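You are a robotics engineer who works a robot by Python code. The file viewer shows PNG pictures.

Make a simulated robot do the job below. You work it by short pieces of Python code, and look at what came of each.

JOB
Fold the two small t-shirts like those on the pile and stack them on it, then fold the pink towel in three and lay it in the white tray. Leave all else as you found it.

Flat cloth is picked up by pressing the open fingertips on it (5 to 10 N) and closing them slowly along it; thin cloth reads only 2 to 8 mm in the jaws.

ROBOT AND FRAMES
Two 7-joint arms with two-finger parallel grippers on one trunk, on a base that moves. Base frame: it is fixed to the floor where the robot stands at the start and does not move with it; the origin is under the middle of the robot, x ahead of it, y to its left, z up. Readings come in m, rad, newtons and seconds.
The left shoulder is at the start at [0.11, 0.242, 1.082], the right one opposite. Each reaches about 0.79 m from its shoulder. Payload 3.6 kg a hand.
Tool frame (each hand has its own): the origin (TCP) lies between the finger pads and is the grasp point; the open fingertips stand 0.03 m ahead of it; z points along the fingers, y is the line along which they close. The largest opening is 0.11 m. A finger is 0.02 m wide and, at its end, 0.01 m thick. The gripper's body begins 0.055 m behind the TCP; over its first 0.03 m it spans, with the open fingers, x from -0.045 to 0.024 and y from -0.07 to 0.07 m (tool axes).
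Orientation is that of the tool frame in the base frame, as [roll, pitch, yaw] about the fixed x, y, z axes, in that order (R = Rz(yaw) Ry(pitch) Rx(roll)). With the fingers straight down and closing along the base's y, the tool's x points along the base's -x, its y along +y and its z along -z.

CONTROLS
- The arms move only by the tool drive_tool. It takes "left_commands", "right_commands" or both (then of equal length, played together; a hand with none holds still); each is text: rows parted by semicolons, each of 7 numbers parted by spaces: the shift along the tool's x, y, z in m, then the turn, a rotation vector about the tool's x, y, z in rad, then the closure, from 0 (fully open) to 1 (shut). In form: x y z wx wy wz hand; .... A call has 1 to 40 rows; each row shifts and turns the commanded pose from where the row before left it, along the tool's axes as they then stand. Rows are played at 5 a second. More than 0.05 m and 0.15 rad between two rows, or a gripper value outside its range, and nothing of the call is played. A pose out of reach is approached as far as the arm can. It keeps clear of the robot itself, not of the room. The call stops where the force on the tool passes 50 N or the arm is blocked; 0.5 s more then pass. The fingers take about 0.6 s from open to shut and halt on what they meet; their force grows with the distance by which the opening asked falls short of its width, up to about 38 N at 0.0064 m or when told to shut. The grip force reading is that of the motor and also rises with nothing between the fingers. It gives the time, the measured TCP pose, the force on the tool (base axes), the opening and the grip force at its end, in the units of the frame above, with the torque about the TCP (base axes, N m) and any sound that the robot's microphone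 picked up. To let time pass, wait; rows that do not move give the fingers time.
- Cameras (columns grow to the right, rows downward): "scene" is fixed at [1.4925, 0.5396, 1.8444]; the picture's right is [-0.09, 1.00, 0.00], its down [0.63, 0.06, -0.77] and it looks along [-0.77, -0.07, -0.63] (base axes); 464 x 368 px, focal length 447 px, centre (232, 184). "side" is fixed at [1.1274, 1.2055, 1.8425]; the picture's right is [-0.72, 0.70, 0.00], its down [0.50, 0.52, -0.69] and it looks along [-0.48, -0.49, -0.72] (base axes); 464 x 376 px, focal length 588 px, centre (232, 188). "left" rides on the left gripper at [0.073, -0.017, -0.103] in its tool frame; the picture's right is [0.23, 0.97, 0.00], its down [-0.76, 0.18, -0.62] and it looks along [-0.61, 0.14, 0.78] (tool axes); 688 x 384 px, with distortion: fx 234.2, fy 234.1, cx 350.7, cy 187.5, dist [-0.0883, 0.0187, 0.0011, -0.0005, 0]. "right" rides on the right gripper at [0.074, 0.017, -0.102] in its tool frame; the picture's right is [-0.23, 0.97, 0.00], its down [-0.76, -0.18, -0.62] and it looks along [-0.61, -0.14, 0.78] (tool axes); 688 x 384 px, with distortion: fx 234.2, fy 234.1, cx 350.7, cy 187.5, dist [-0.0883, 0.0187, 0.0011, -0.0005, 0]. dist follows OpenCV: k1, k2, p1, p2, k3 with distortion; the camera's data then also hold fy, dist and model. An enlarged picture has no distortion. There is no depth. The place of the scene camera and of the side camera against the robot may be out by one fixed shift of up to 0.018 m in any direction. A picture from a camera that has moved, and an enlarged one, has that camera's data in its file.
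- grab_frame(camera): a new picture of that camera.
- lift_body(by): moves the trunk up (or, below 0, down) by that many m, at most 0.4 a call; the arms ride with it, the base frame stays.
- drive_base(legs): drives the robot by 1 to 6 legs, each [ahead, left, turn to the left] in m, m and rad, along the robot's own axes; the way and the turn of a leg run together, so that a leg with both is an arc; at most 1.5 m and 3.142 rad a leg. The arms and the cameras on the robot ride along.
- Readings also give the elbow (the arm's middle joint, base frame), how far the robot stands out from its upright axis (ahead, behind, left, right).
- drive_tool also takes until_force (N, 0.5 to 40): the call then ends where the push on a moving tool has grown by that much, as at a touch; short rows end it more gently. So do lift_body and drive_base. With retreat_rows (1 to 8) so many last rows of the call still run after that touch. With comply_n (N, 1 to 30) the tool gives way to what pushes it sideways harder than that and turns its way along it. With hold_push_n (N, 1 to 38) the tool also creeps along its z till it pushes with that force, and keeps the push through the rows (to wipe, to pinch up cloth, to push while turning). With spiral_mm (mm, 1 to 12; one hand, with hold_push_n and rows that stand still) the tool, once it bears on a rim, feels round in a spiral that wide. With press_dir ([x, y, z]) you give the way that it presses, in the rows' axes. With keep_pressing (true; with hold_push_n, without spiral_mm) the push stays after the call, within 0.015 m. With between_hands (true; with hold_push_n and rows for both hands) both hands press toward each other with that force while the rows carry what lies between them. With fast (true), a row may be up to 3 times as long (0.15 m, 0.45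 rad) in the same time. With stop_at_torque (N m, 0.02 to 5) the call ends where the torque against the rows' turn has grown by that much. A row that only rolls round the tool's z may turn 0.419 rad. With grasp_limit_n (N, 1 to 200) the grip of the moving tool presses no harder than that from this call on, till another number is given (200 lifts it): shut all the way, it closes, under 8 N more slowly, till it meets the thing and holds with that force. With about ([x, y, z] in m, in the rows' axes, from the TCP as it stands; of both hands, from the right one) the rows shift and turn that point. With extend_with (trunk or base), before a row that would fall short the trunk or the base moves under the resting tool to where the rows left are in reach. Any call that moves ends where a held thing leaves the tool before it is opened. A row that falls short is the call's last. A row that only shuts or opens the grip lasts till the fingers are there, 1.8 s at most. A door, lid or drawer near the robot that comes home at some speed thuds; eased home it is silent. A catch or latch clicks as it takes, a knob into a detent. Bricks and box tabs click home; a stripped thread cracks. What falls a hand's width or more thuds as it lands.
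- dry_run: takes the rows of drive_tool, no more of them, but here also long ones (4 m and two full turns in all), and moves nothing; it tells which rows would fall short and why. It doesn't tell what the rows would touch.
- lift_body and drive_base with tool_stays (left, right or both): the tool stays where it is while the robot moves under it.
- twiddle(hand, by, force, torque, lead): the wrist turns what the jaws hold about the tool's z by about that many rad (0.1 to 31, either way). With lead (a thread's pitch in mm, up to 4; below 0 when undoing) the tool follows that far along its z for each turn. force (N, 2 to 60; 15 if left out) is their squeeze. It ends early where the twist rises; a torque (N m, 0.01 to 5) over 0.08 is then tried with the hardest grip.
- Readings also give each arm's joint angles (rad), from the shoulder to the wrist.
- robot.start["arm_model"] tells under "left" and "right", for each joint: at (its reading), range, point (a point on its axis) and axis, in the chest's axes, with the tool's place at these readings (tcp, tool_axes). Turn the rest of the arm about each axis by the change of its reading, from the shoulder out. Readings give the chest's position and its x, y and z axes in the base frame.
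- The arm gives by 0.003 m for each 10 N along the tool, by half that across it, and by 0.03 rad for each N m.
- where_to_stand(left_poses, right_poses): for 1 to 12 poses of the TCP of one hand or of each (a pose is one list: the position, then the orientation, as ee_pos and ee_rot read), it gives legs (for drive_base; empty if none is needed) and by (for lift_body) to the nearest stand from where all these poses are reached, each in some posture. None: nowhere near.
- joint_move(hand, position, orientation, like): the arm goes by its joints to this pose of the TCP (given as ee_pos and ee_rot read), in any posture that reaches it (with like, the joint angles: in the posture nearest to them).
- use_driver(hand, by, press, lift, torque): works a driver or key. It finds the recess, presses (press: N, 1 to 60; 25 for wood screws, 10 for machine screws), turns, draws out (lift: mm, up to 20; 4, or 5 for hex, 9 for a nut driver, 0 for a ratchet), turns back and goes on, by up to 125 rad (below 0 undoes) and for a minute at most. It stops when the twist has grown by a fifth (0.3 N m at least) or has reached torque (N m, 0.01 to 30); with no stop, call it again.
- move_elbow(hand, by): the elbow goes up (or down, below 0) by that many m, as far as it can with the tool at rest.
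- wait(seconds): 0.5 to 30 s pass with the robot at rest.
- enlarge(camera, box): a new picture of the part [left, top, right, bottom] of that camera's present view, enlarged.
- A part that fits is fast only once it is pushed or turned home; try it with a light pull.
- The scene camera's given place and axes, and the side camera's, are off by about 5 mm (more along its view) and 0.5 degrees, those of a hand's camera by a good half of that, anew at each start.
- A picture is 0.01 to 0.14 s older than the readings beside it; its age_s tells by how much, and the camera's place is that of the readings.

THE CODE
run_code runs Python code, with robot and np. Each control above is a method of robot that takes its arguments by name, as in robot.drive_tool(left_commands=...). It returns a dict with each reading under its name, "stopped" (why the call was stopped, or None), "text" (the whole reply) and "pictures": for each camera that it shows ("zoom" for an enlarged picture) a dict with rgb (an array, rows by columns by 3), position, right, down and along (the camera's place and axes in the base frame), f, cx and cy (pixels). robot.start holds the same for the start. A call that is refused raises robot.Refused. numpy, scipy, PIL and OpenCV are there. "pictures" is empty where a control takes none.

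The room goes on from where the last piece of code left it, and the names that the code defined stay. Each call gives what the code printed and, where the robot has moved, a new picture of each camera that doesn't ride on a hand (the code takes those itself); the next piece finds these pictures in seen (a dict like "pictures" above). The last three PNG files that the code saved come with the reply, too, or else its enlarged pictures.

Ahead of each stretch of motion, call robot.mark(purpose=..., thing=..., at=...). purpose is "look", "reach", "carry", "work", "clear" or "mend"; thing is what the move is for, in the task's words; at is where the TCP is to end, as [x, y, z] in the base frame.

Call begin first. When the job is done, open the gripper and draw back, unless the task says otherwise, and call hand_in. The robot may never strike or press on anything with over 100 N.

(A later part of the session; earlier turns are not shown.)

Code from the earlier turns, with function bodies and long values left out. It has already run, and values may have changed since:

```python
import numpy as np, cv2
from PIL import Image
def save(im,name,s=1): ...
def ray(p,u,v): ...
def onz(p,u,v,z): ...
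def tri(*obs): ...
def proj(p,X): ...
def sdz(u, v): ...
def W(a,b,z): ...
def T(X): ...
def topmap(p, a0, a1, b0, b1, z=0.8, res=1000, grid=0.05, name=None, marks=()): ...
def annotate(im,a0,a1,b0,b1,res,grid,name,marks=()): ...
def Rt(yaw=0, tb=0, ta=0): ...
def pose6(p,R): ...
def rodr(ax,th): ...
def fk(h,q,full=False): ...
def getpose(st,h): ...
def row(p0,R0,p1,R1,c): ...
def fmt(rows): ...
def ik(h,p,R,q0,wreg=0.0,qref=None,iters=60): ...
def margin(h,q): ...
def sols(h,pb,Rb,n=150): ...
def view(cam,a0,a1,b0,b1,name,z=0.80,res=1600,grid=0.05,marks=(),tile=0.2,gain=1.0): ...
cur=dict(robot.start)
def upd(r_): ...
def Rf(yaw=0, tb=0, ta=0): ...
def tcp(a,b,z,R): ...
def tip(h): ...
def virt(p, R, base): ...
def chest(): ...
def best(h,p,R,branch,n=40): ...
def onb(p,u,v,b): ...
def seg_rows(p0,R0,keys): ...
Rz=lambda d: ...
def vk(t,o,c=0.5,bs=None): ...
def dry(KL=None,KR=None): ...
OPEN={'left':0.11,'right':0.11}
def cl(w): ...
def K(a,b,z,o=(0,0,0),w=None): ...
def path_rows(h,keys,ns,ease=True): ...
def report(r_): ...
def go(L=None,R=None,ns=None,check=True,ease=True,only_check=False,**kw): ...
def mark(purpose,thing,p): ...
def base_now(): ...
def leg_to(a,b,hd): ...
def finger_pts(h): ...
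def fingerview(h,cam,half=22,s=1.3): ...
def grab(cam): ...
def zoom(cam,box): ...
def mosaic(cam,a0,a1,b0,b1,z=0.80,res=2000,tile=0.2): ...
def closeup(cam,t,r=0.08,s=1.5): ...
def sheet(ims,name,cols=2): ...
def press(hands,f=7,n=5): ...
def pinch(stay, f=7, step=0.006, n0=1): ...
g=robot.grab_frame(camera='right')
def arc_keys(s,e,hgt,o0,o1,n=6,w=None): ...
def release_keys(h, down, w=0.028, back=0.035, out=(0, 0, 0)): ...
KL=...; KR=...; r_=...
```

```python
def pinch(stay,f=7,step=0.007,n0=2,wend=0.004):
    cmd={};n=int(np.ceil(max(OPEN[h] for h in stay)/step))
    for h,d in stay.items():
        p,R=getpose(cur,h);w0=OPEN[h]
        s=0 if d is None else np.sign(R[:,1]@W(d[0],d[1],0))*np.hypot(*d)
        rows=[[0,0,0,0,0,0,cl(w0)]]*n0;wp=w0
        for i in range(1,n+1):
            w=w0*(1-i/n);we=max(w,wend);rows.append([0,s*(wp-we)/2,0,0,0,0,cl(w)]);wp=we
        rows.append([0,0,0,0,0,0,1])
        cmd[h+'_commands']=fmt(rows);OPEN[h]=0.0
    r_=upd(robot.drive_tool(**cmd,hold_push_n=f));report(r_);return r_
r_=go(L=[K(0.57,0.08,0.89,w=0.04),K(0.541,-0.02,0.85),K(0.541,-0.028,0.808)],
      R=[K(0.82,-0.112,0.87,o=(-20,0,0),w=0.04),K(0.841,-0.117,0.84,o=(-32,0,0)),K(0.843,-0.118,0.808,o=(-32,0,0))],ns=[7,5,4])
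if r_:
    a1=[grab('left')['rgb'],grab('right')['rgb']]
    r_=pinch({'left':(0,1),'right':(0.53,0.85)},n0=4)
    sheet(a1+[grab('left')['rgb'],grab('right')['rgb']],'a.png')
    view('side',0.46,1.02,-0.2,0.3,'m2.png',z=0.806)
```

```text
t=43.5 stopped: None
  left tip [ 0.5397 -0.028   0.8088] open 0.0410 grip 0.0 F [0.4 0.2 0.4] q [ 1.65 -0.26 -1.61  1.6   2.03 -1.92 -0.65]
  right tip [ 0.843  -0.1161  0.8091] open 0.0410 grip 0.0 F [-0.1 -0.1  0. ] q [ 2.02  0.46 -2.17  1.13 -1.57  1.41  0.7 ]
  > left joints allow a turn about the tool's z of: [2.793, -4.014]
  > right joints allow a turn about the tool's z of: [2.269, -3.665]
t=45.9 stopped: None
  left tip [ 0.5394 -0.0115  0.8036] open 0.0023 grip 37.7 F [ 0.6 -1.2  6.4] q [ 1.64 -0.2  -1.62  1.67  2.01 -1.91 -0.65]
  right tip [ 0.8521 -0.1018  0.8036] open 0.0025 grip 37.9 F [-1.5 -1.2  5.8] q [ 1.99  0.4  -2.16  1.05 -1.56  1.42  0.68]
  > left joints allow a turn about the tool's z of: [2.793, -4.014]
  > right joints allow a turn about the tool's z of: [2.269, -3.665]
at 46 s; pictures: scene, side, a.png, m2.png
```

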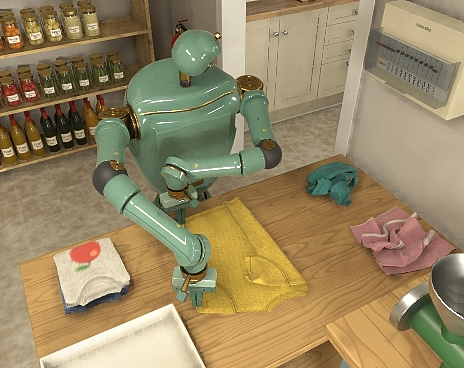

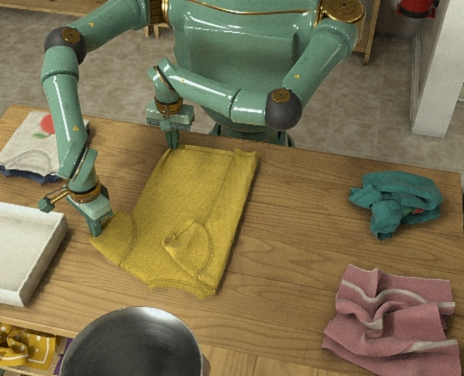

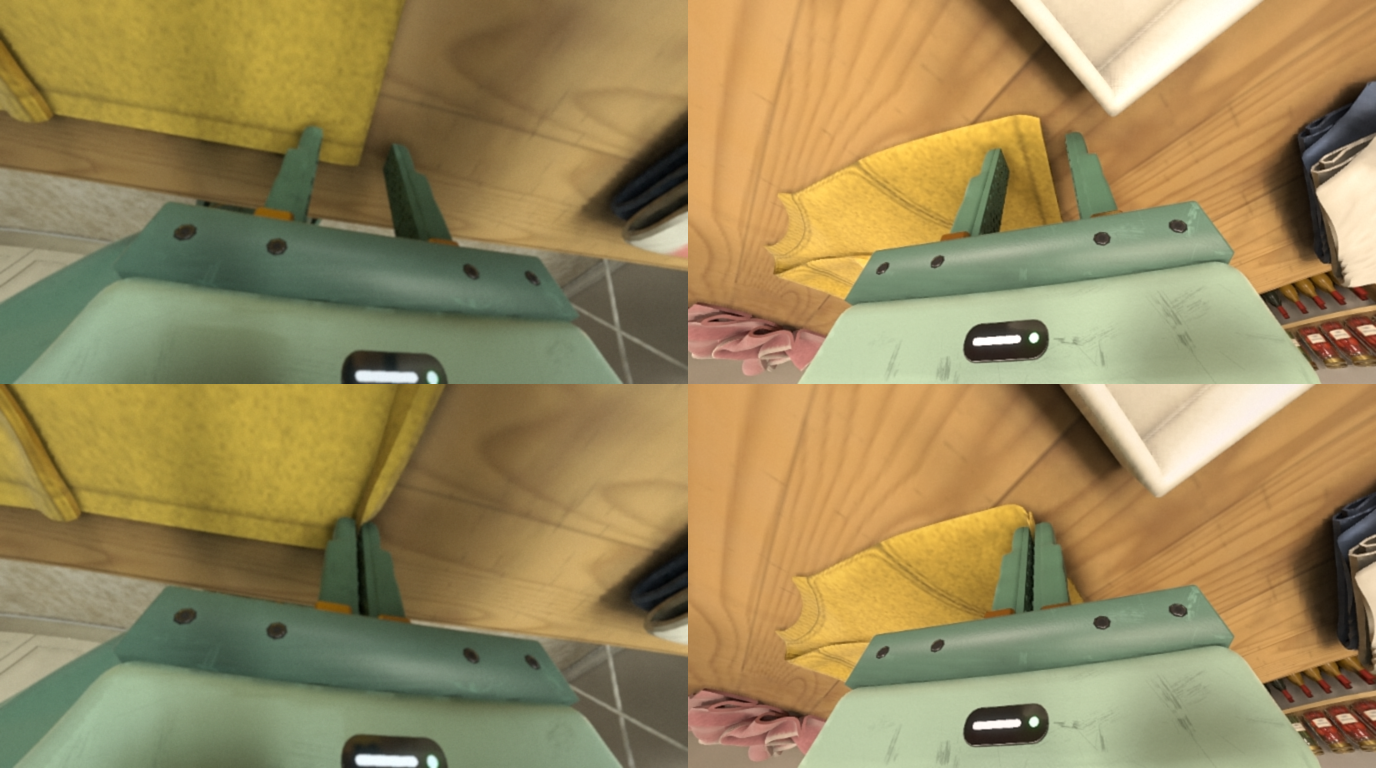

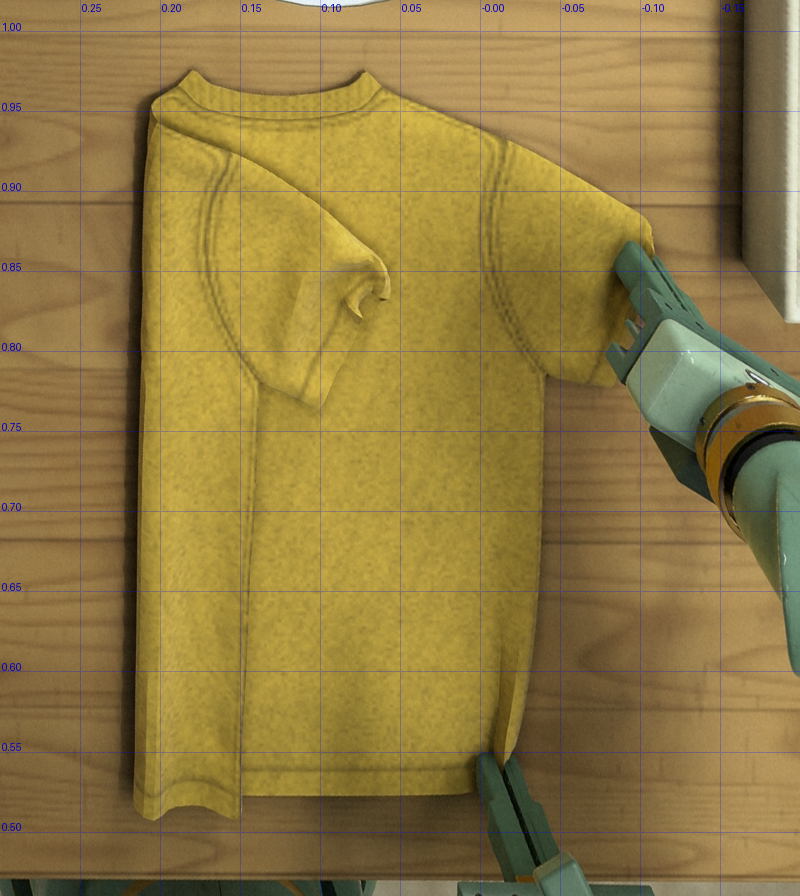

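```python
KR=arc_keys(tip('right'),(0.850,0.155,0.822),0.095,(-32,0,0),(28,-24,22),w=0)
KL=arc_keys(tip('left'),(0.542,0.086,0.817),0.036,(0,0,0),(0,-33,0),w=0)
mark('work','yellow t-shirt',KR[-1][0])
r_=go(L=KL,R=KR,ns=[4]*6)
if r_:
    view('side',0.46,1.02,-0.1,0.35,'m2.png',z=0.808);view('scene',0.46,1.02,-0.1,0.35,'m1.png',z=0.808)
    sheet([np.array(Image.open('m1.png')),np.array(Image.open('m2.png'))],'m2.png')
    sheet([grab('left')['rgb'],grab('right')['rgb']],'m1.png')
```

```text
t=51.3 stopped: None
  left tip [0.5424 0.0874 0.814 ] open 0.0022 grip 37.8 F [ 1.6 -0.2 -1.1] q [ 1.23  0.49 -1.32  2.31  1.53 -1.55 -1.  ]
  right tip [0.8493 0.156  0.8172] open 0.0025 grip 37.8 F [-0.4  0.5  1.1] q [ 1.78 -0.41 -1.94  0.57 -2.41  1.8  -0.01]
  > left joints allow a turn about the tool's z of: [1.92, -4.014]
  > right joints allow a turn about the tool's z of: [3.142, -2.967]
at 51 s; pictures: scene, side, m2.png, m1.png
```

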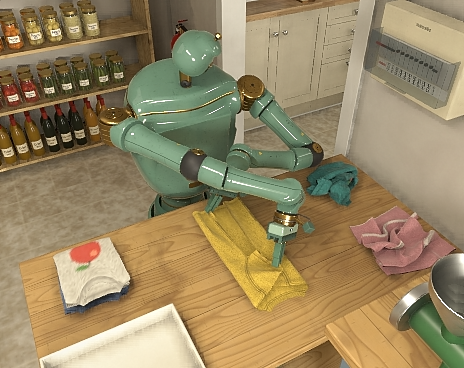

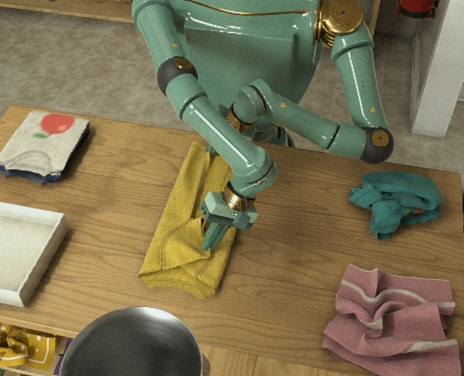

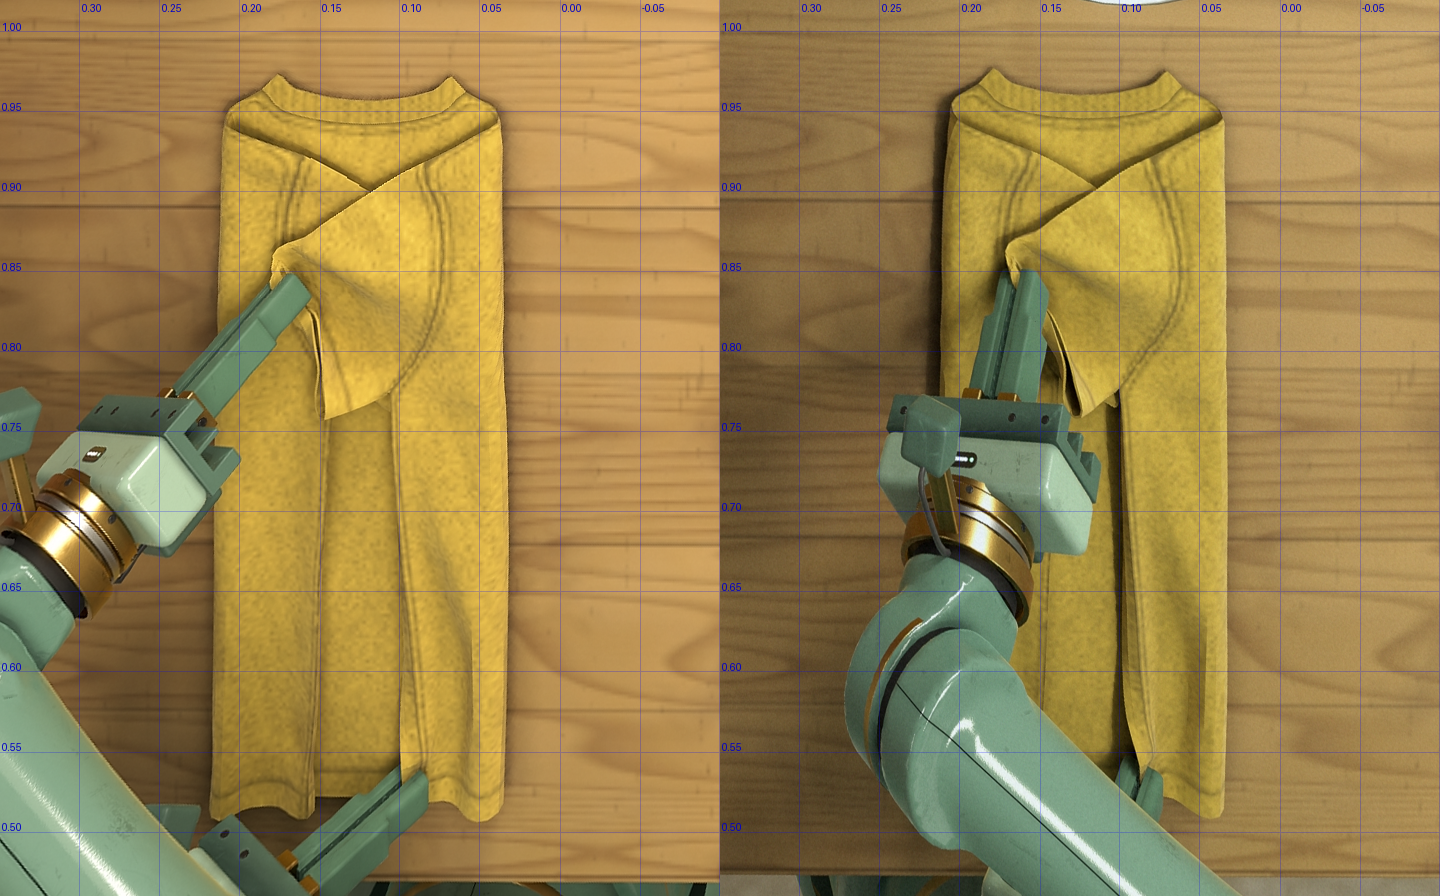

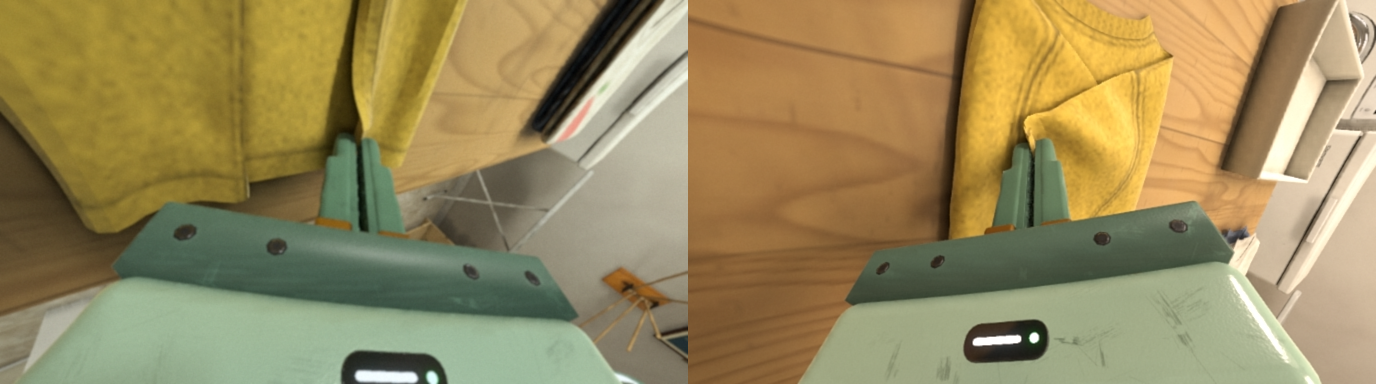

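```python
RL=release_keys('left',(0,1),out=(0,0.015,-0.005));RR=release_keys('right',(0,1),out=(0,0.02,-0.006))
def cv(ks): return [(p,R,0.6) for p,R,w in ks]
KL=RL+[K(0.55,0.20,0.88,(30,0,0)),K(0.54,0.21,0.87,(70,0,0)),K(0.525,0.19,0.805,(90,0,5)),K(0.55,0.19,1.04,(90,0,-15)),K(0.68,0.19,0.96,(90,0,-25)),K(0.77,0.19,0.82,(90,0,-28))]
KR=RR+[K(0.78,0.08,0.90,(0,0,0)),K(0.62,0.03,0.88,(-60,0,0)),K(0.525,0.06,0.805,(-90,0,5)),K(0.55,0.06,1.04,(-90,0,-15)),K(0.68,0.06,0.96,(-90,0,-25)),K(0.77,0.06,0.82,(-90,0,-28))]
dry(cv(KL),cv(KR))
for t,o in (((0.525,0.06,0.805),(-90,0,5)),((0.55,0.06,1.04),(-90,0,-15)),((0.77,0.06,0.82),(-90,0,-28))):
    p,R,_=K(*t,o)
    for br in(1,-1):
        s=best('right',p,R,br);print(t,br,None if s is None else ('%.2f'%s[0],s[1].round(2),T(s[2]).round(2)))
```

```text
left hand would fall short: row 6, 7, 8 (row 6: joint 5 at its end (1 is at the shoulder); short by 0.03 m and 0.035 rad; the last pose is in reach with the trunk moved by -0.2 m; with extend_with the robot looks for a place from which the rows are in reach)
right hand would fall short: row 2 (row 2: joint 2, 5 at its end (1 is at the shoulder); short by 0.021 m and 0.0 rad; another posture of the arm reaches the last pose; with extend_with the robot looks for a place from which the rows are in reach)
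(0.525, 0.06, 0.805) 1 ('0.12', array([ 2.37,  0.1 , -2.25,  2.39, -1.94,  0.96, -2.79]), array([ 0.58, -0.13,  1.23]))
(0.525, 0.06, 0.805) -1 ('0.12', array([ 2.2 ,  0.23, -2.11,  2.39,  1.75, -1.23,  0.9 ]), array([ 0.6 , -0.16,  1.18]))
(0.55, 0.06, 1.04) 1 ('0.58', array([ 2.39,  0.44, -1.63,  1.93, -1.4 ,  1.94,  2.43]), array([ 0.56, -0.22,  1.24]))
(0.55, 0.06, 1.04) -1 None
(0.77, 0.06, 0.82) 1 ('0.31', array([ 1.7 , -0.1 , -1.56,  0.43, -2.32,  2.42,  1.2 ]), array([ 0.61, -0.06,  1.05]))
(0.77, 0.06, 0.82) -1 ('0.16', array([ 1.71, -0.1 , -1.59,  0.43,  2.7 , -2.41, -0.1 ]), array([ 0.61, -0.06,  1.05]))
at 51 s; pictures: scene, side
```

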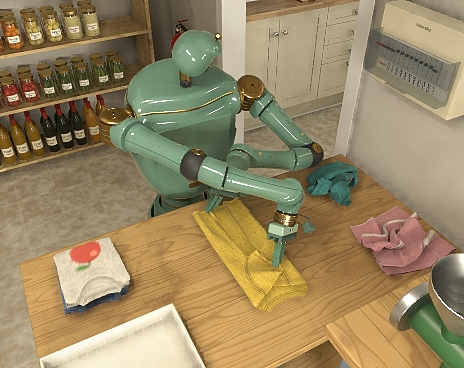

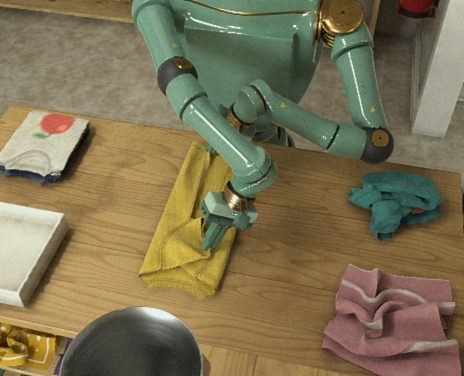

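```python
RR=release_keys('right',(0,1),back=0.028,out=(-0.008,0,0))
for top,ta,ta2,ta3 in ((1.03,0,-10,-25),(1.03,10,0,-20),(1.0,0,-10,-20)):
    KL=RL+[K(0.55,0.20,0.88,(30,0,0)),K(0.54,0.21,0.87,(70,0,0)),K(0.525,0.19,0.805,(90,0,4)),K(0.55,0.19,top,(90,0,ta)),K(0.68,0.19,0.95,(90,0,ta2)),K(0.77,0.19,0.82,(90,0,ta3))]
    KR=RR+[K(0.78,0.08,0.90,(0,0,0)),K(0.62,0.03,0.88,(-60,0,0)),K(0.525,0.06,0.805,(-90,0,4)),K(0.55,0.06,top,(-90,0,ta)),K(0.68,0.06,0.95,(-90,0,ta2)),K(0.77,0.06,0.82,(-90,0,ta3))]
    dry(cv(KL),cv(KR))
```

```text
every row is in reach
every row is in reach
every row is in reach
at 51 s; pictures: scene, side
```

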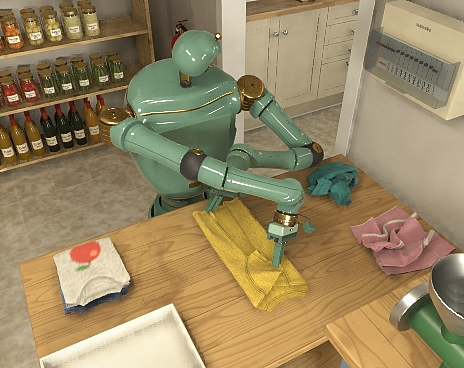

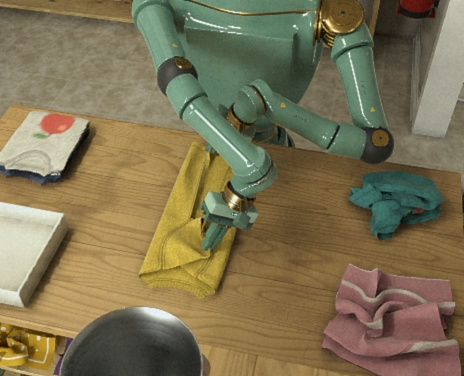

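```python
mark('clear','yellow t-shirt',RR[-1][0])
r_=go(L=RL,R=RR,ns=[4,3],ease=False)
mark('reach','yellow t-shirt',tcp(0.525,0.06,0.805,Rf()))
if r_: r_=go(L=[K(0.55,0.19,0.87,(25,-10,0),w=0.05),K(0.54,0.205,0.875,(65,0,0)),K(0.528,0.19,0.85,(90,0,4))],
      R=[K(0.78,0.09,0.90,(-5,-8,8),w=0.05),K(0.64,0.03,0.89,(-55,0,0)),K(0.528,0.055,0.85,(-90,0,4))],ns=[7,8,7])
view('side',0.46,1.02,-0.1,0.35,'m2.png',z=0.808);view('scene',0.46,1.02,-0.1,0.35,'m1.png',z=0.808)
sheet([np.array(Image.open('m1.png')),np.array(Image.open('m2.png'))],'m2.png')
a=topmap(grab('left'),0.44,0.66,0.0,0.28,z=0.808,res=2400,grid=0.02,name='m1.png');b=topmap(grab('right'),0.44,0.66,0.0,0.28,z=0.808,res=2400,grid=0.02,name='m1.png');sheet([a,b],'m1.png')
```

```text
t=53.1 stopped: None
  left tip [0.5419 0.1131 0.8439] open 0.0286 grip 0.0 F [ 1.4 -0.4 -1.3] q [ 1.3   0.57 -1.28  2.39  1.64 -1.56 -0.99]
  right tip [0.8351 0.1587 0.8472] open 0.0282 grip 0.0 F [0.1 0.7 0.9] q [ 1.87 -0.35 -1.93  0.75 -2.4   1.88  0.03]
  > left joints allow a turn about the tool's z of: [1.92, -4.014]
  > right joints allow a turn about the tool's z of: [3.142, -3.142]
t=57.9 stopped: None
  left tip [0.529  0.1891 0.8492] open 0.0488 grip 0.0 F [0.3 0.3 0.3] q [ 1.98  0.4  -1.76  2.4   2.02 -1.68  0.94]
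  right tip [0.5276 0.0555 0.8518] open 0.0491 grip 0.0 F [ 0.  -0.1  0.4] q [ 1.52  0.4  -1.36  2.4  -2.64  2.36  2.64]
  > left joints allow a turn about the tool's z of: [4.189, -1.222]
  > right joints allow a turn about the tool's z of: [0.524, -4.363]
at 58 s; pictures: scene, side, m2.png, m1.png
```

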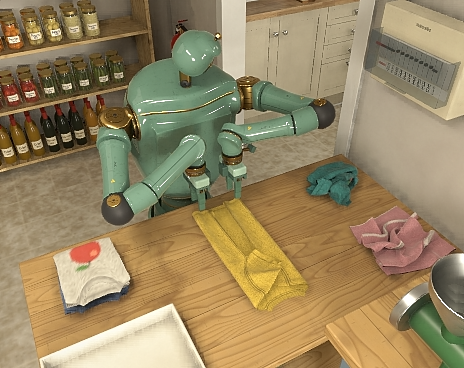

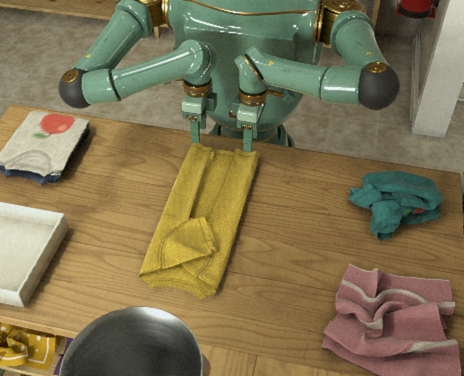

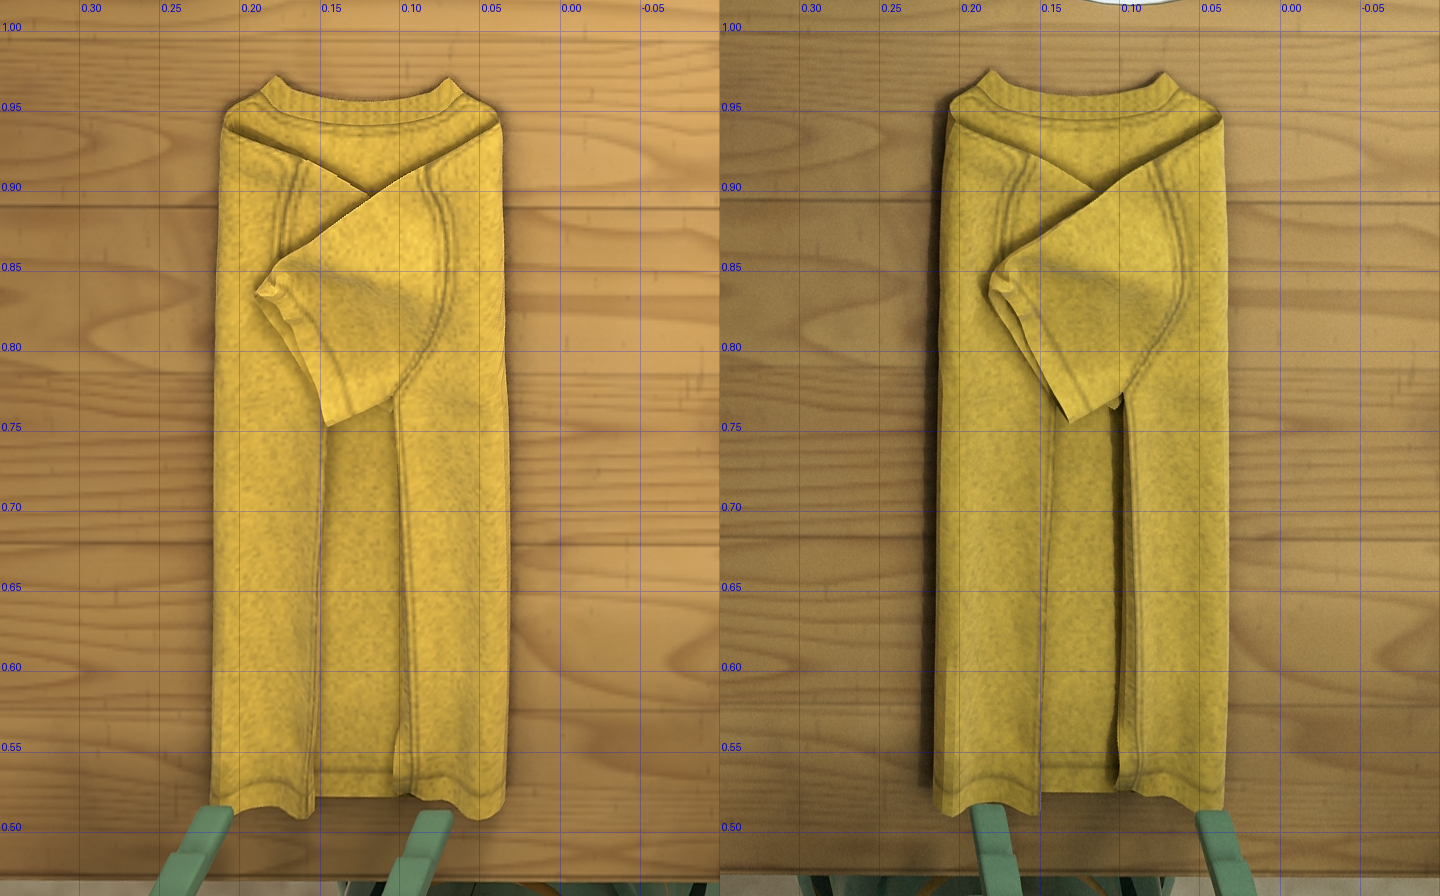

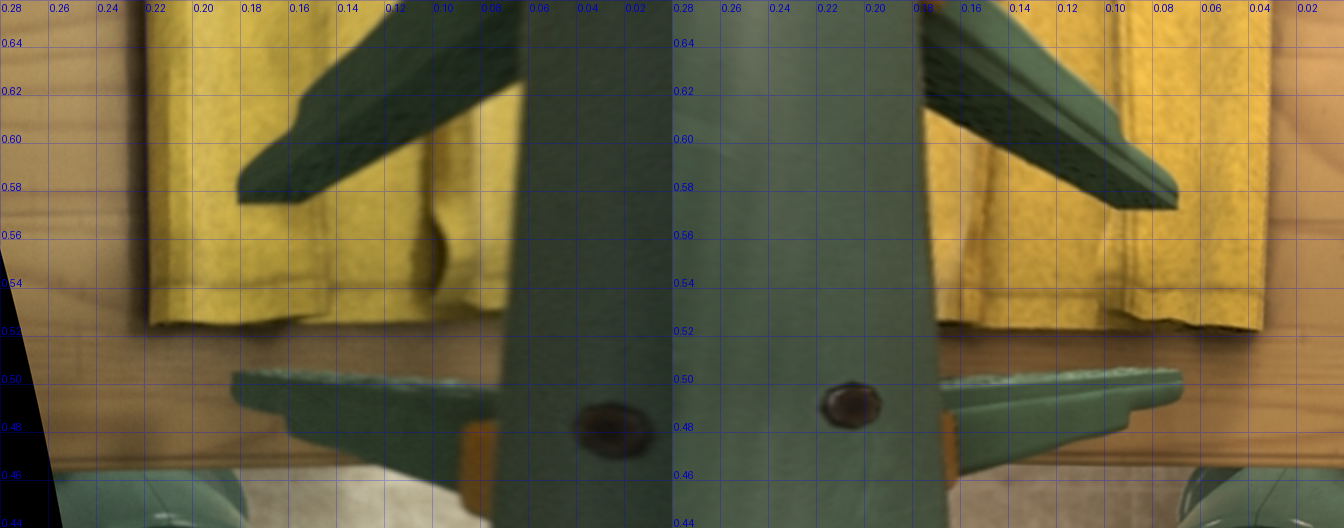

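```python
r_=go(L=[K(0.531,0.187,0.808,(90,0,3))],R=[K(0.531,0.059,0.808,(-90,0,3))],ns=[5])
if r_:
    r_=pinch({'left':(1,0),'right':(1,0)},n0=4)
    sheet([zoom('left',[230,40,490,220])['rgb'],zoom('right',[220,40,480,220])['rgb'],closeup('side',(0.55,0.125,0.81),0.1)[0],closeup('scene',(0.55,0.125,0.81),0.1)[0]],'a.png')
```

```text
t=59.3 stopped: None
  left tip [0.5305 0.1865 0.8082] open 0.0488 grip 0.1 F [ 0.7  0.5 -0.1] q [ 1.88  0.38 -1.83  2.36  1.89 -1.67  0.93]
  right tip [0.5315 0.0587 0.8077] open 0.0491 grip 0.1 F [-0.  -0.6  0.1] q [ 1.44  0.41 -1.46  2.36 -2.73  2.27  2.63]
  > left joints allow a turn about the tool's z of: [4.363, -2.094]
  > right joints allow a turn about the tool's z of: [0.524, -6.283]
t=62.1 stopped: None
  left tip [0.5528 0.1865 0.8053] open 0.0065 grip 7.9 F [-1.3 -0.6  6.1] q [ 1.86  0.41 -1.83  2.29  1.88 -1.66  0.83]
  right tip [0.5533 0.0589 0.8036] open 0.0046 grip 37.7 F [-1.9  0.5  6.7] q [ 1.44  0.44 -1.44  2.3  -2.71  2.22  2.57]
  > left joints allow a turn about the tool's z of: [4.363, -2.269]
  > right joints allow a turn about the tool's z of: [0.524, -6.283]
at 62 s; pictures: scene, side, a.png
```

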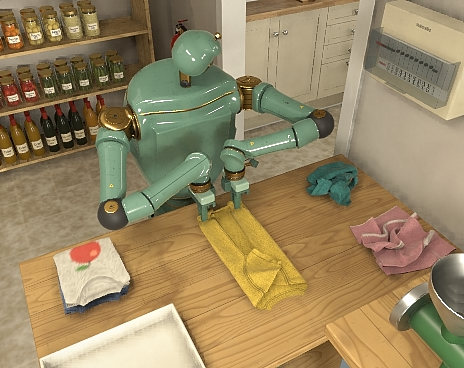

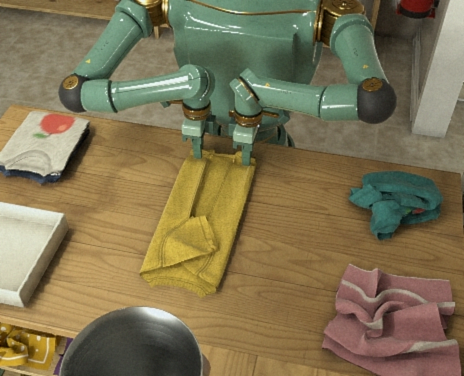

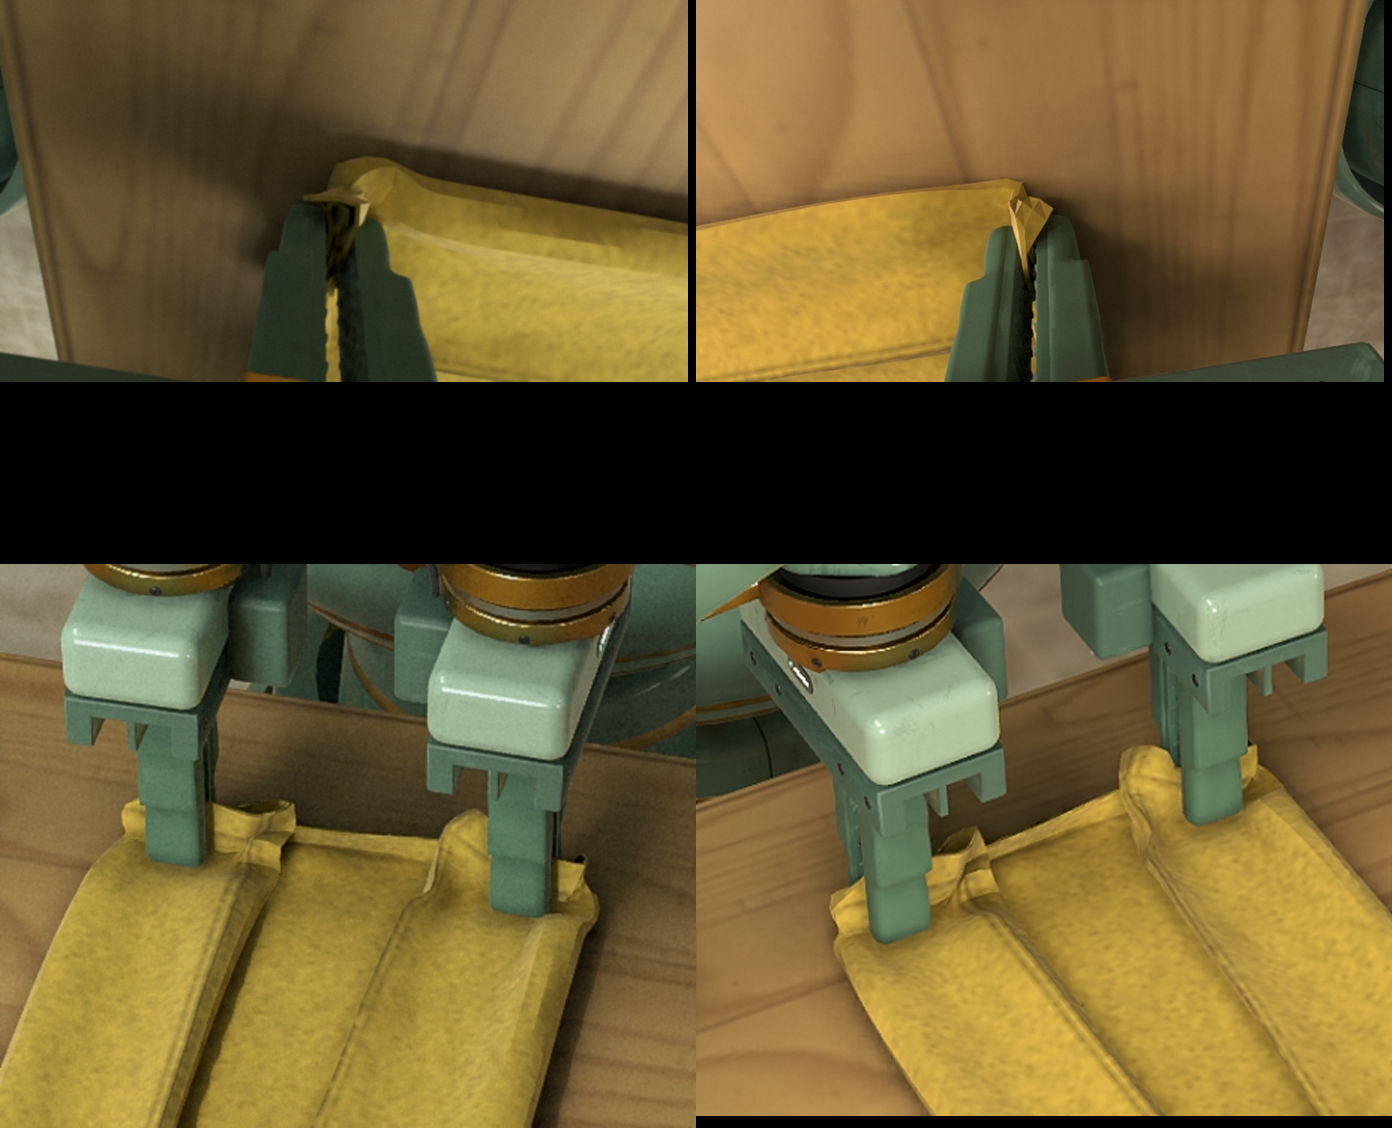

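```python
mark('work','yellow t-shirt',tcp(0.77,0.187,0.83,Rf()))
r_=go(L=[K(0.55,0.187,0.90,(90,0,8)),K(0.555,0.187,1.03,(90,0,3))],R=[K(0.55,0.059,0.90,(-90,0,8)),K(0.555,0.059,1.03,(-90,0,3))],ns=[6,7])
view('side',0.5,1.0,-0.05,0.3,'m2.png',z=0.806);view('scene',0.5,1.0,-0.05,0.3,'m1.png',z=0.806)
sheet([np.array(Image.open('m1.png')),np.array(Image.open('m2.png'))],'m2.png')
sheet([closeup('side',(0.66,0.125,0.9),0.2)[0],closeup('scene',(0.66,0.125,0.9),0.2)[0]],'m1.png')
```

```text
t=65.3 stopped: None
  left tip [0.5573 0.1872 1.0274] open 0.0037 grip 38.3 F [ 0.2 -0.1 -0.4] q [ 2.4   0.46 -1.55  2.13  2.7  -1.86  0.69]
  right tip [0.556  0.0593 1.0281] open 0.0044 grip 38.4 F [-0.1 -0.1  0.1] q [ 1.96  0.35 -1.1   2.14 -2.22  2.52  2.45]
  > left joints allow a turn about the tool's z of: [4.189, -2.793]
  > right joints allow a turn about the tool's z of: [0.698, -5.585]
at 65 s; pictures: scene, side, m2.png, m1.png
```

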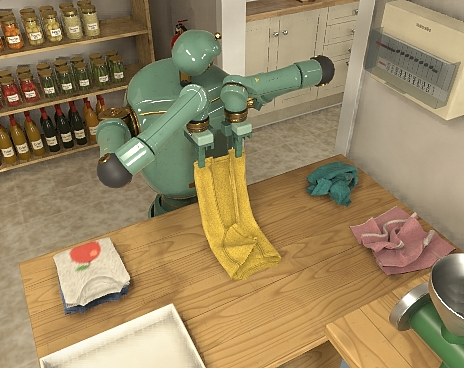

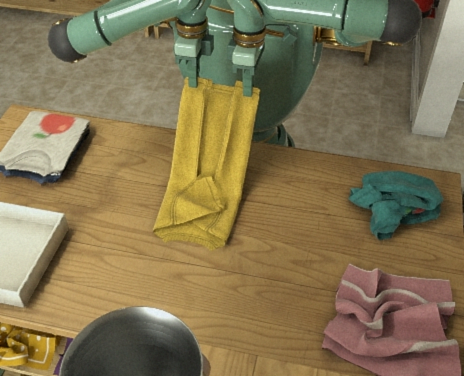

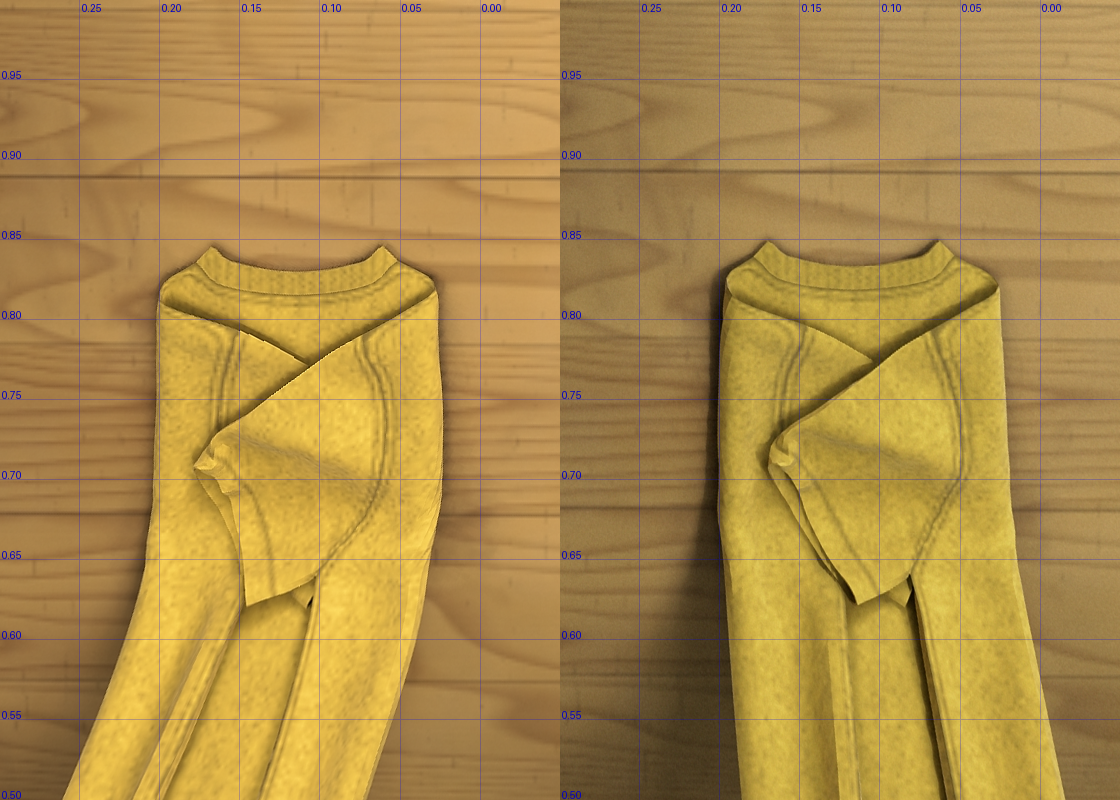

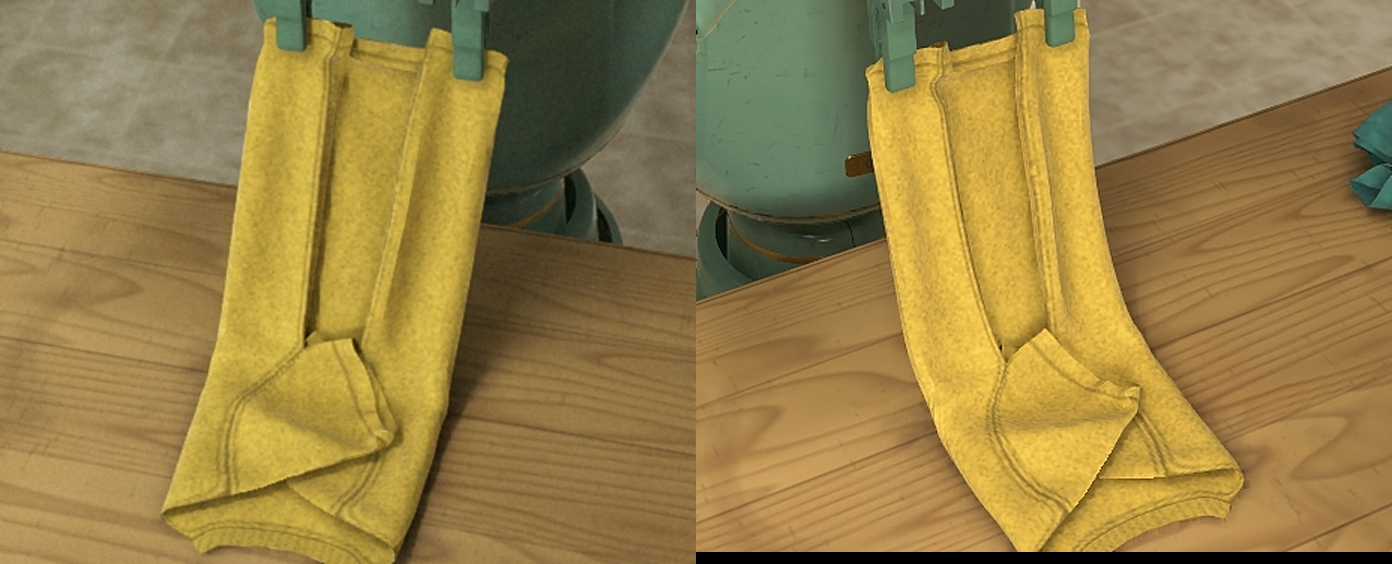

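```python
def half_keys(b,yaw,taend):
    pts=[(0.60,1.0,0),(0.665,0.975,0.1),(0.74,0.93,0.4),(0.788,0.872,0.8),(0.803,0.826,1.0)]
    return [K(a,b+(0.009*(1-min(1,(a-0.557)/0.15))),z,(yaw,0,taend*u)) for a,z,u in pts]
for ta in (-20,-15,-10,-5):
    KL=half_keys(0.178,90,ta);KR=half_keys(0.050,-90,ta)
    if 'short' not in dry(cv(KL),cv(KR)): break
print(ta)
r_=go(L=KL,R=KR,ns=[3,4,5,4,4])
view('side',0.5,1.0,-0.05,0.3,'m2.png',z=0.812);view('scene',0.5,1.0,-0.05,0.3,'m1.png',z=0.812)
sheet([np.array(Image.open('m1.png')),np.array(Image.open('m2.png'))],'m2.png')
sheet([grab('left')['rgb'],grab('right')['rgb']],'m1.png')
```

```text
every row is in reach
-20
t=69.9 stopped: None
  left tip [0.8013 0.1787 0.8244] open 0.0037 grip 38.5 F [ 0.8  0.2 -0.4] q [ 1.74 -0.26 -1.62  0.12  2.54 -2.27 -0.36]
  right tip [0.8036 0.0502 0.8262] open 0.0044 grip 38.2 F [ 0.4 -0.1 -0.9] q [ 1.75 -0.08 -1.64  0.44 -2.17  2.23  1.3 ]
  > left joints allow a turn about the tool's z of: [0.175, -0.698]
  > right joints allow a turn about the tool's z of: [1.745, -4.363]
at 70 s; pictures: scene, side, m2.png, m1.png
```

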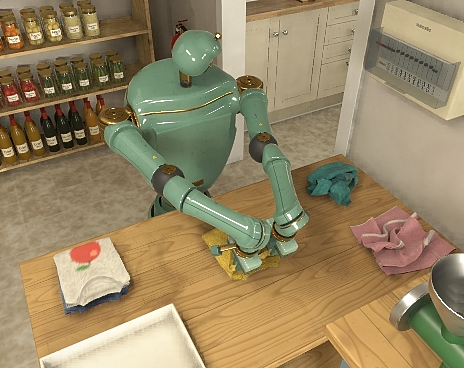

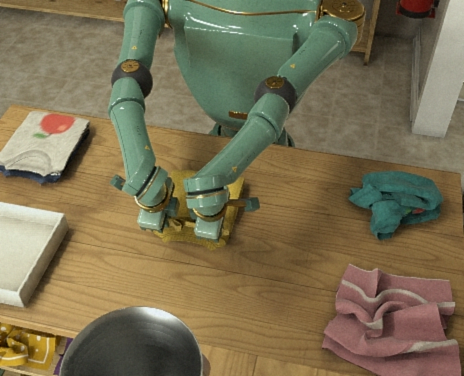

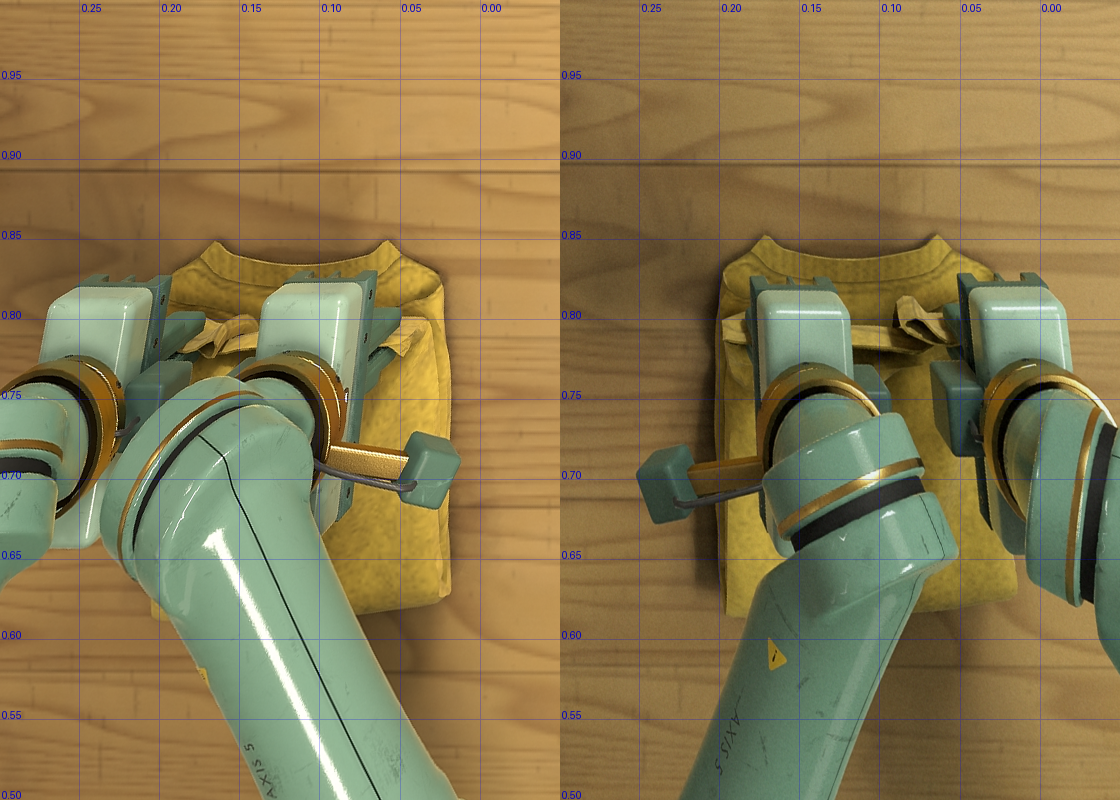

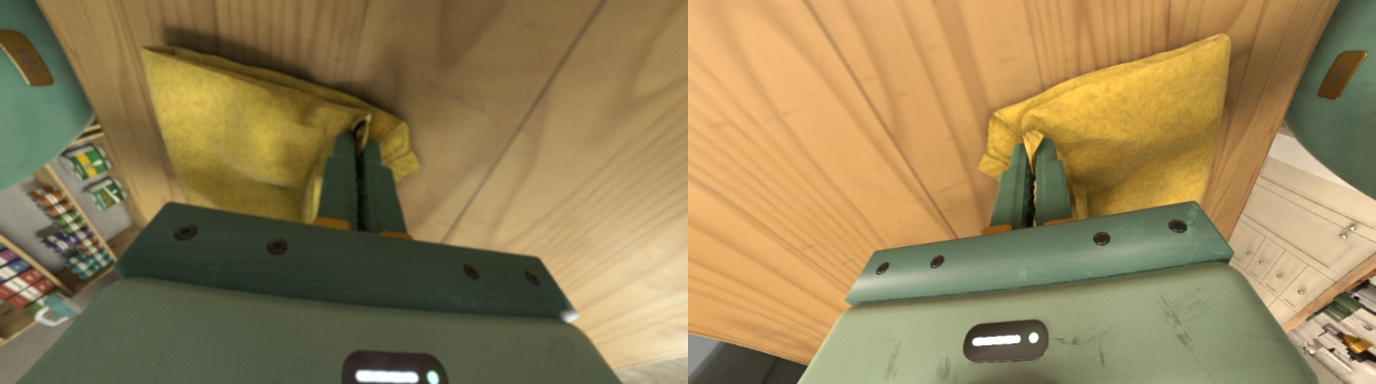

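```python
mark('clear','yellow t-shirt',tcp(0.80,0.25,0.90,Rf()))
def rel(b,yaw): return [K(0.809,b,0.828,(yaw,0,-14),w=0.022),K(0.832,b,0.829,(yaw,0,-2)),K(0.853,b,0.835,(yaw,0,8)),K(0.85,b,0.88,(yaw,0,10))]
r_=go(L=rel(0.178,90),R=rel(0.05,-90),ns=[4,3,3,3])
if r_:
    mark('reach','yellow t-shirt',tcp(0.63,0.11,0.805,Rf()))
    r_=go(L=[K(0.76,0.30,0.91,(80,0,5),w=0.04),K(0.66,0.42,0.92,(60,0,0))],R=[K(0.72,0.05,0.90,(-90,0,10),w=0.06),K(0.59,0.10,0.87,(-90,0,15))],ns=[6,6])
view('side',0.5,1.0,-0.05,0.3,'m2.png',z=0.82);view('scene',0.5,1.0,-0.05,0.3,'m1.png',z=0.82)
sheet([np.array(Image.open('m1.png')),np.array(Image.open('m2.png'))],'m2.png')
sheet([grab('left')['rgb'],grab('right')['rgb']],'m1.png')
```

```text
t=73.0 stopped: None
  left tip [0.8514 0.1784 0.8799] open 0.0205 grip 0.1 F [ 0.3 -0.2  0.2] q [ 1.89  0.18 -1.63  1.1   2.05 -1.75 -0.1 ]
  right tip [0.8497 0.0499 0.8799] open 0.0232 grip 0.1 F [ 0.  -0.1  0.2] q [ 1.78  0.23 -1.44  1.17 -2.41  1.9   1.89]
  > left joints allow a turn about the tool's z of: [2.967, -3.491]
  > right joints allow a turn about the tool's z of: [1.222, -5.061]
t=75.8 stopped: None
  left tip [0.6601 0.4203 0.9206] open 0.0406 grip 0.0 F [0.6 0.4 0.2] q [ 2.    1.12 -1.58  2.05  2.38 -2.04 -0.48]
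  right tip [0.5902 0.0986 0.8688] open 0.0601 grip 0.0 F [-0.4 -0.4  0.4] q [ 1.72  0.28 -1.49  2.24 -2.65  2.21  2.7 ]
  > left joints allow a turn about the tool's z of: [3.142, -3.84]
  > right joints allow a turn about the tool's z of: [0.349, -6.283]
at 76 s; pictures: scene, side, m2.png, m1.png
```

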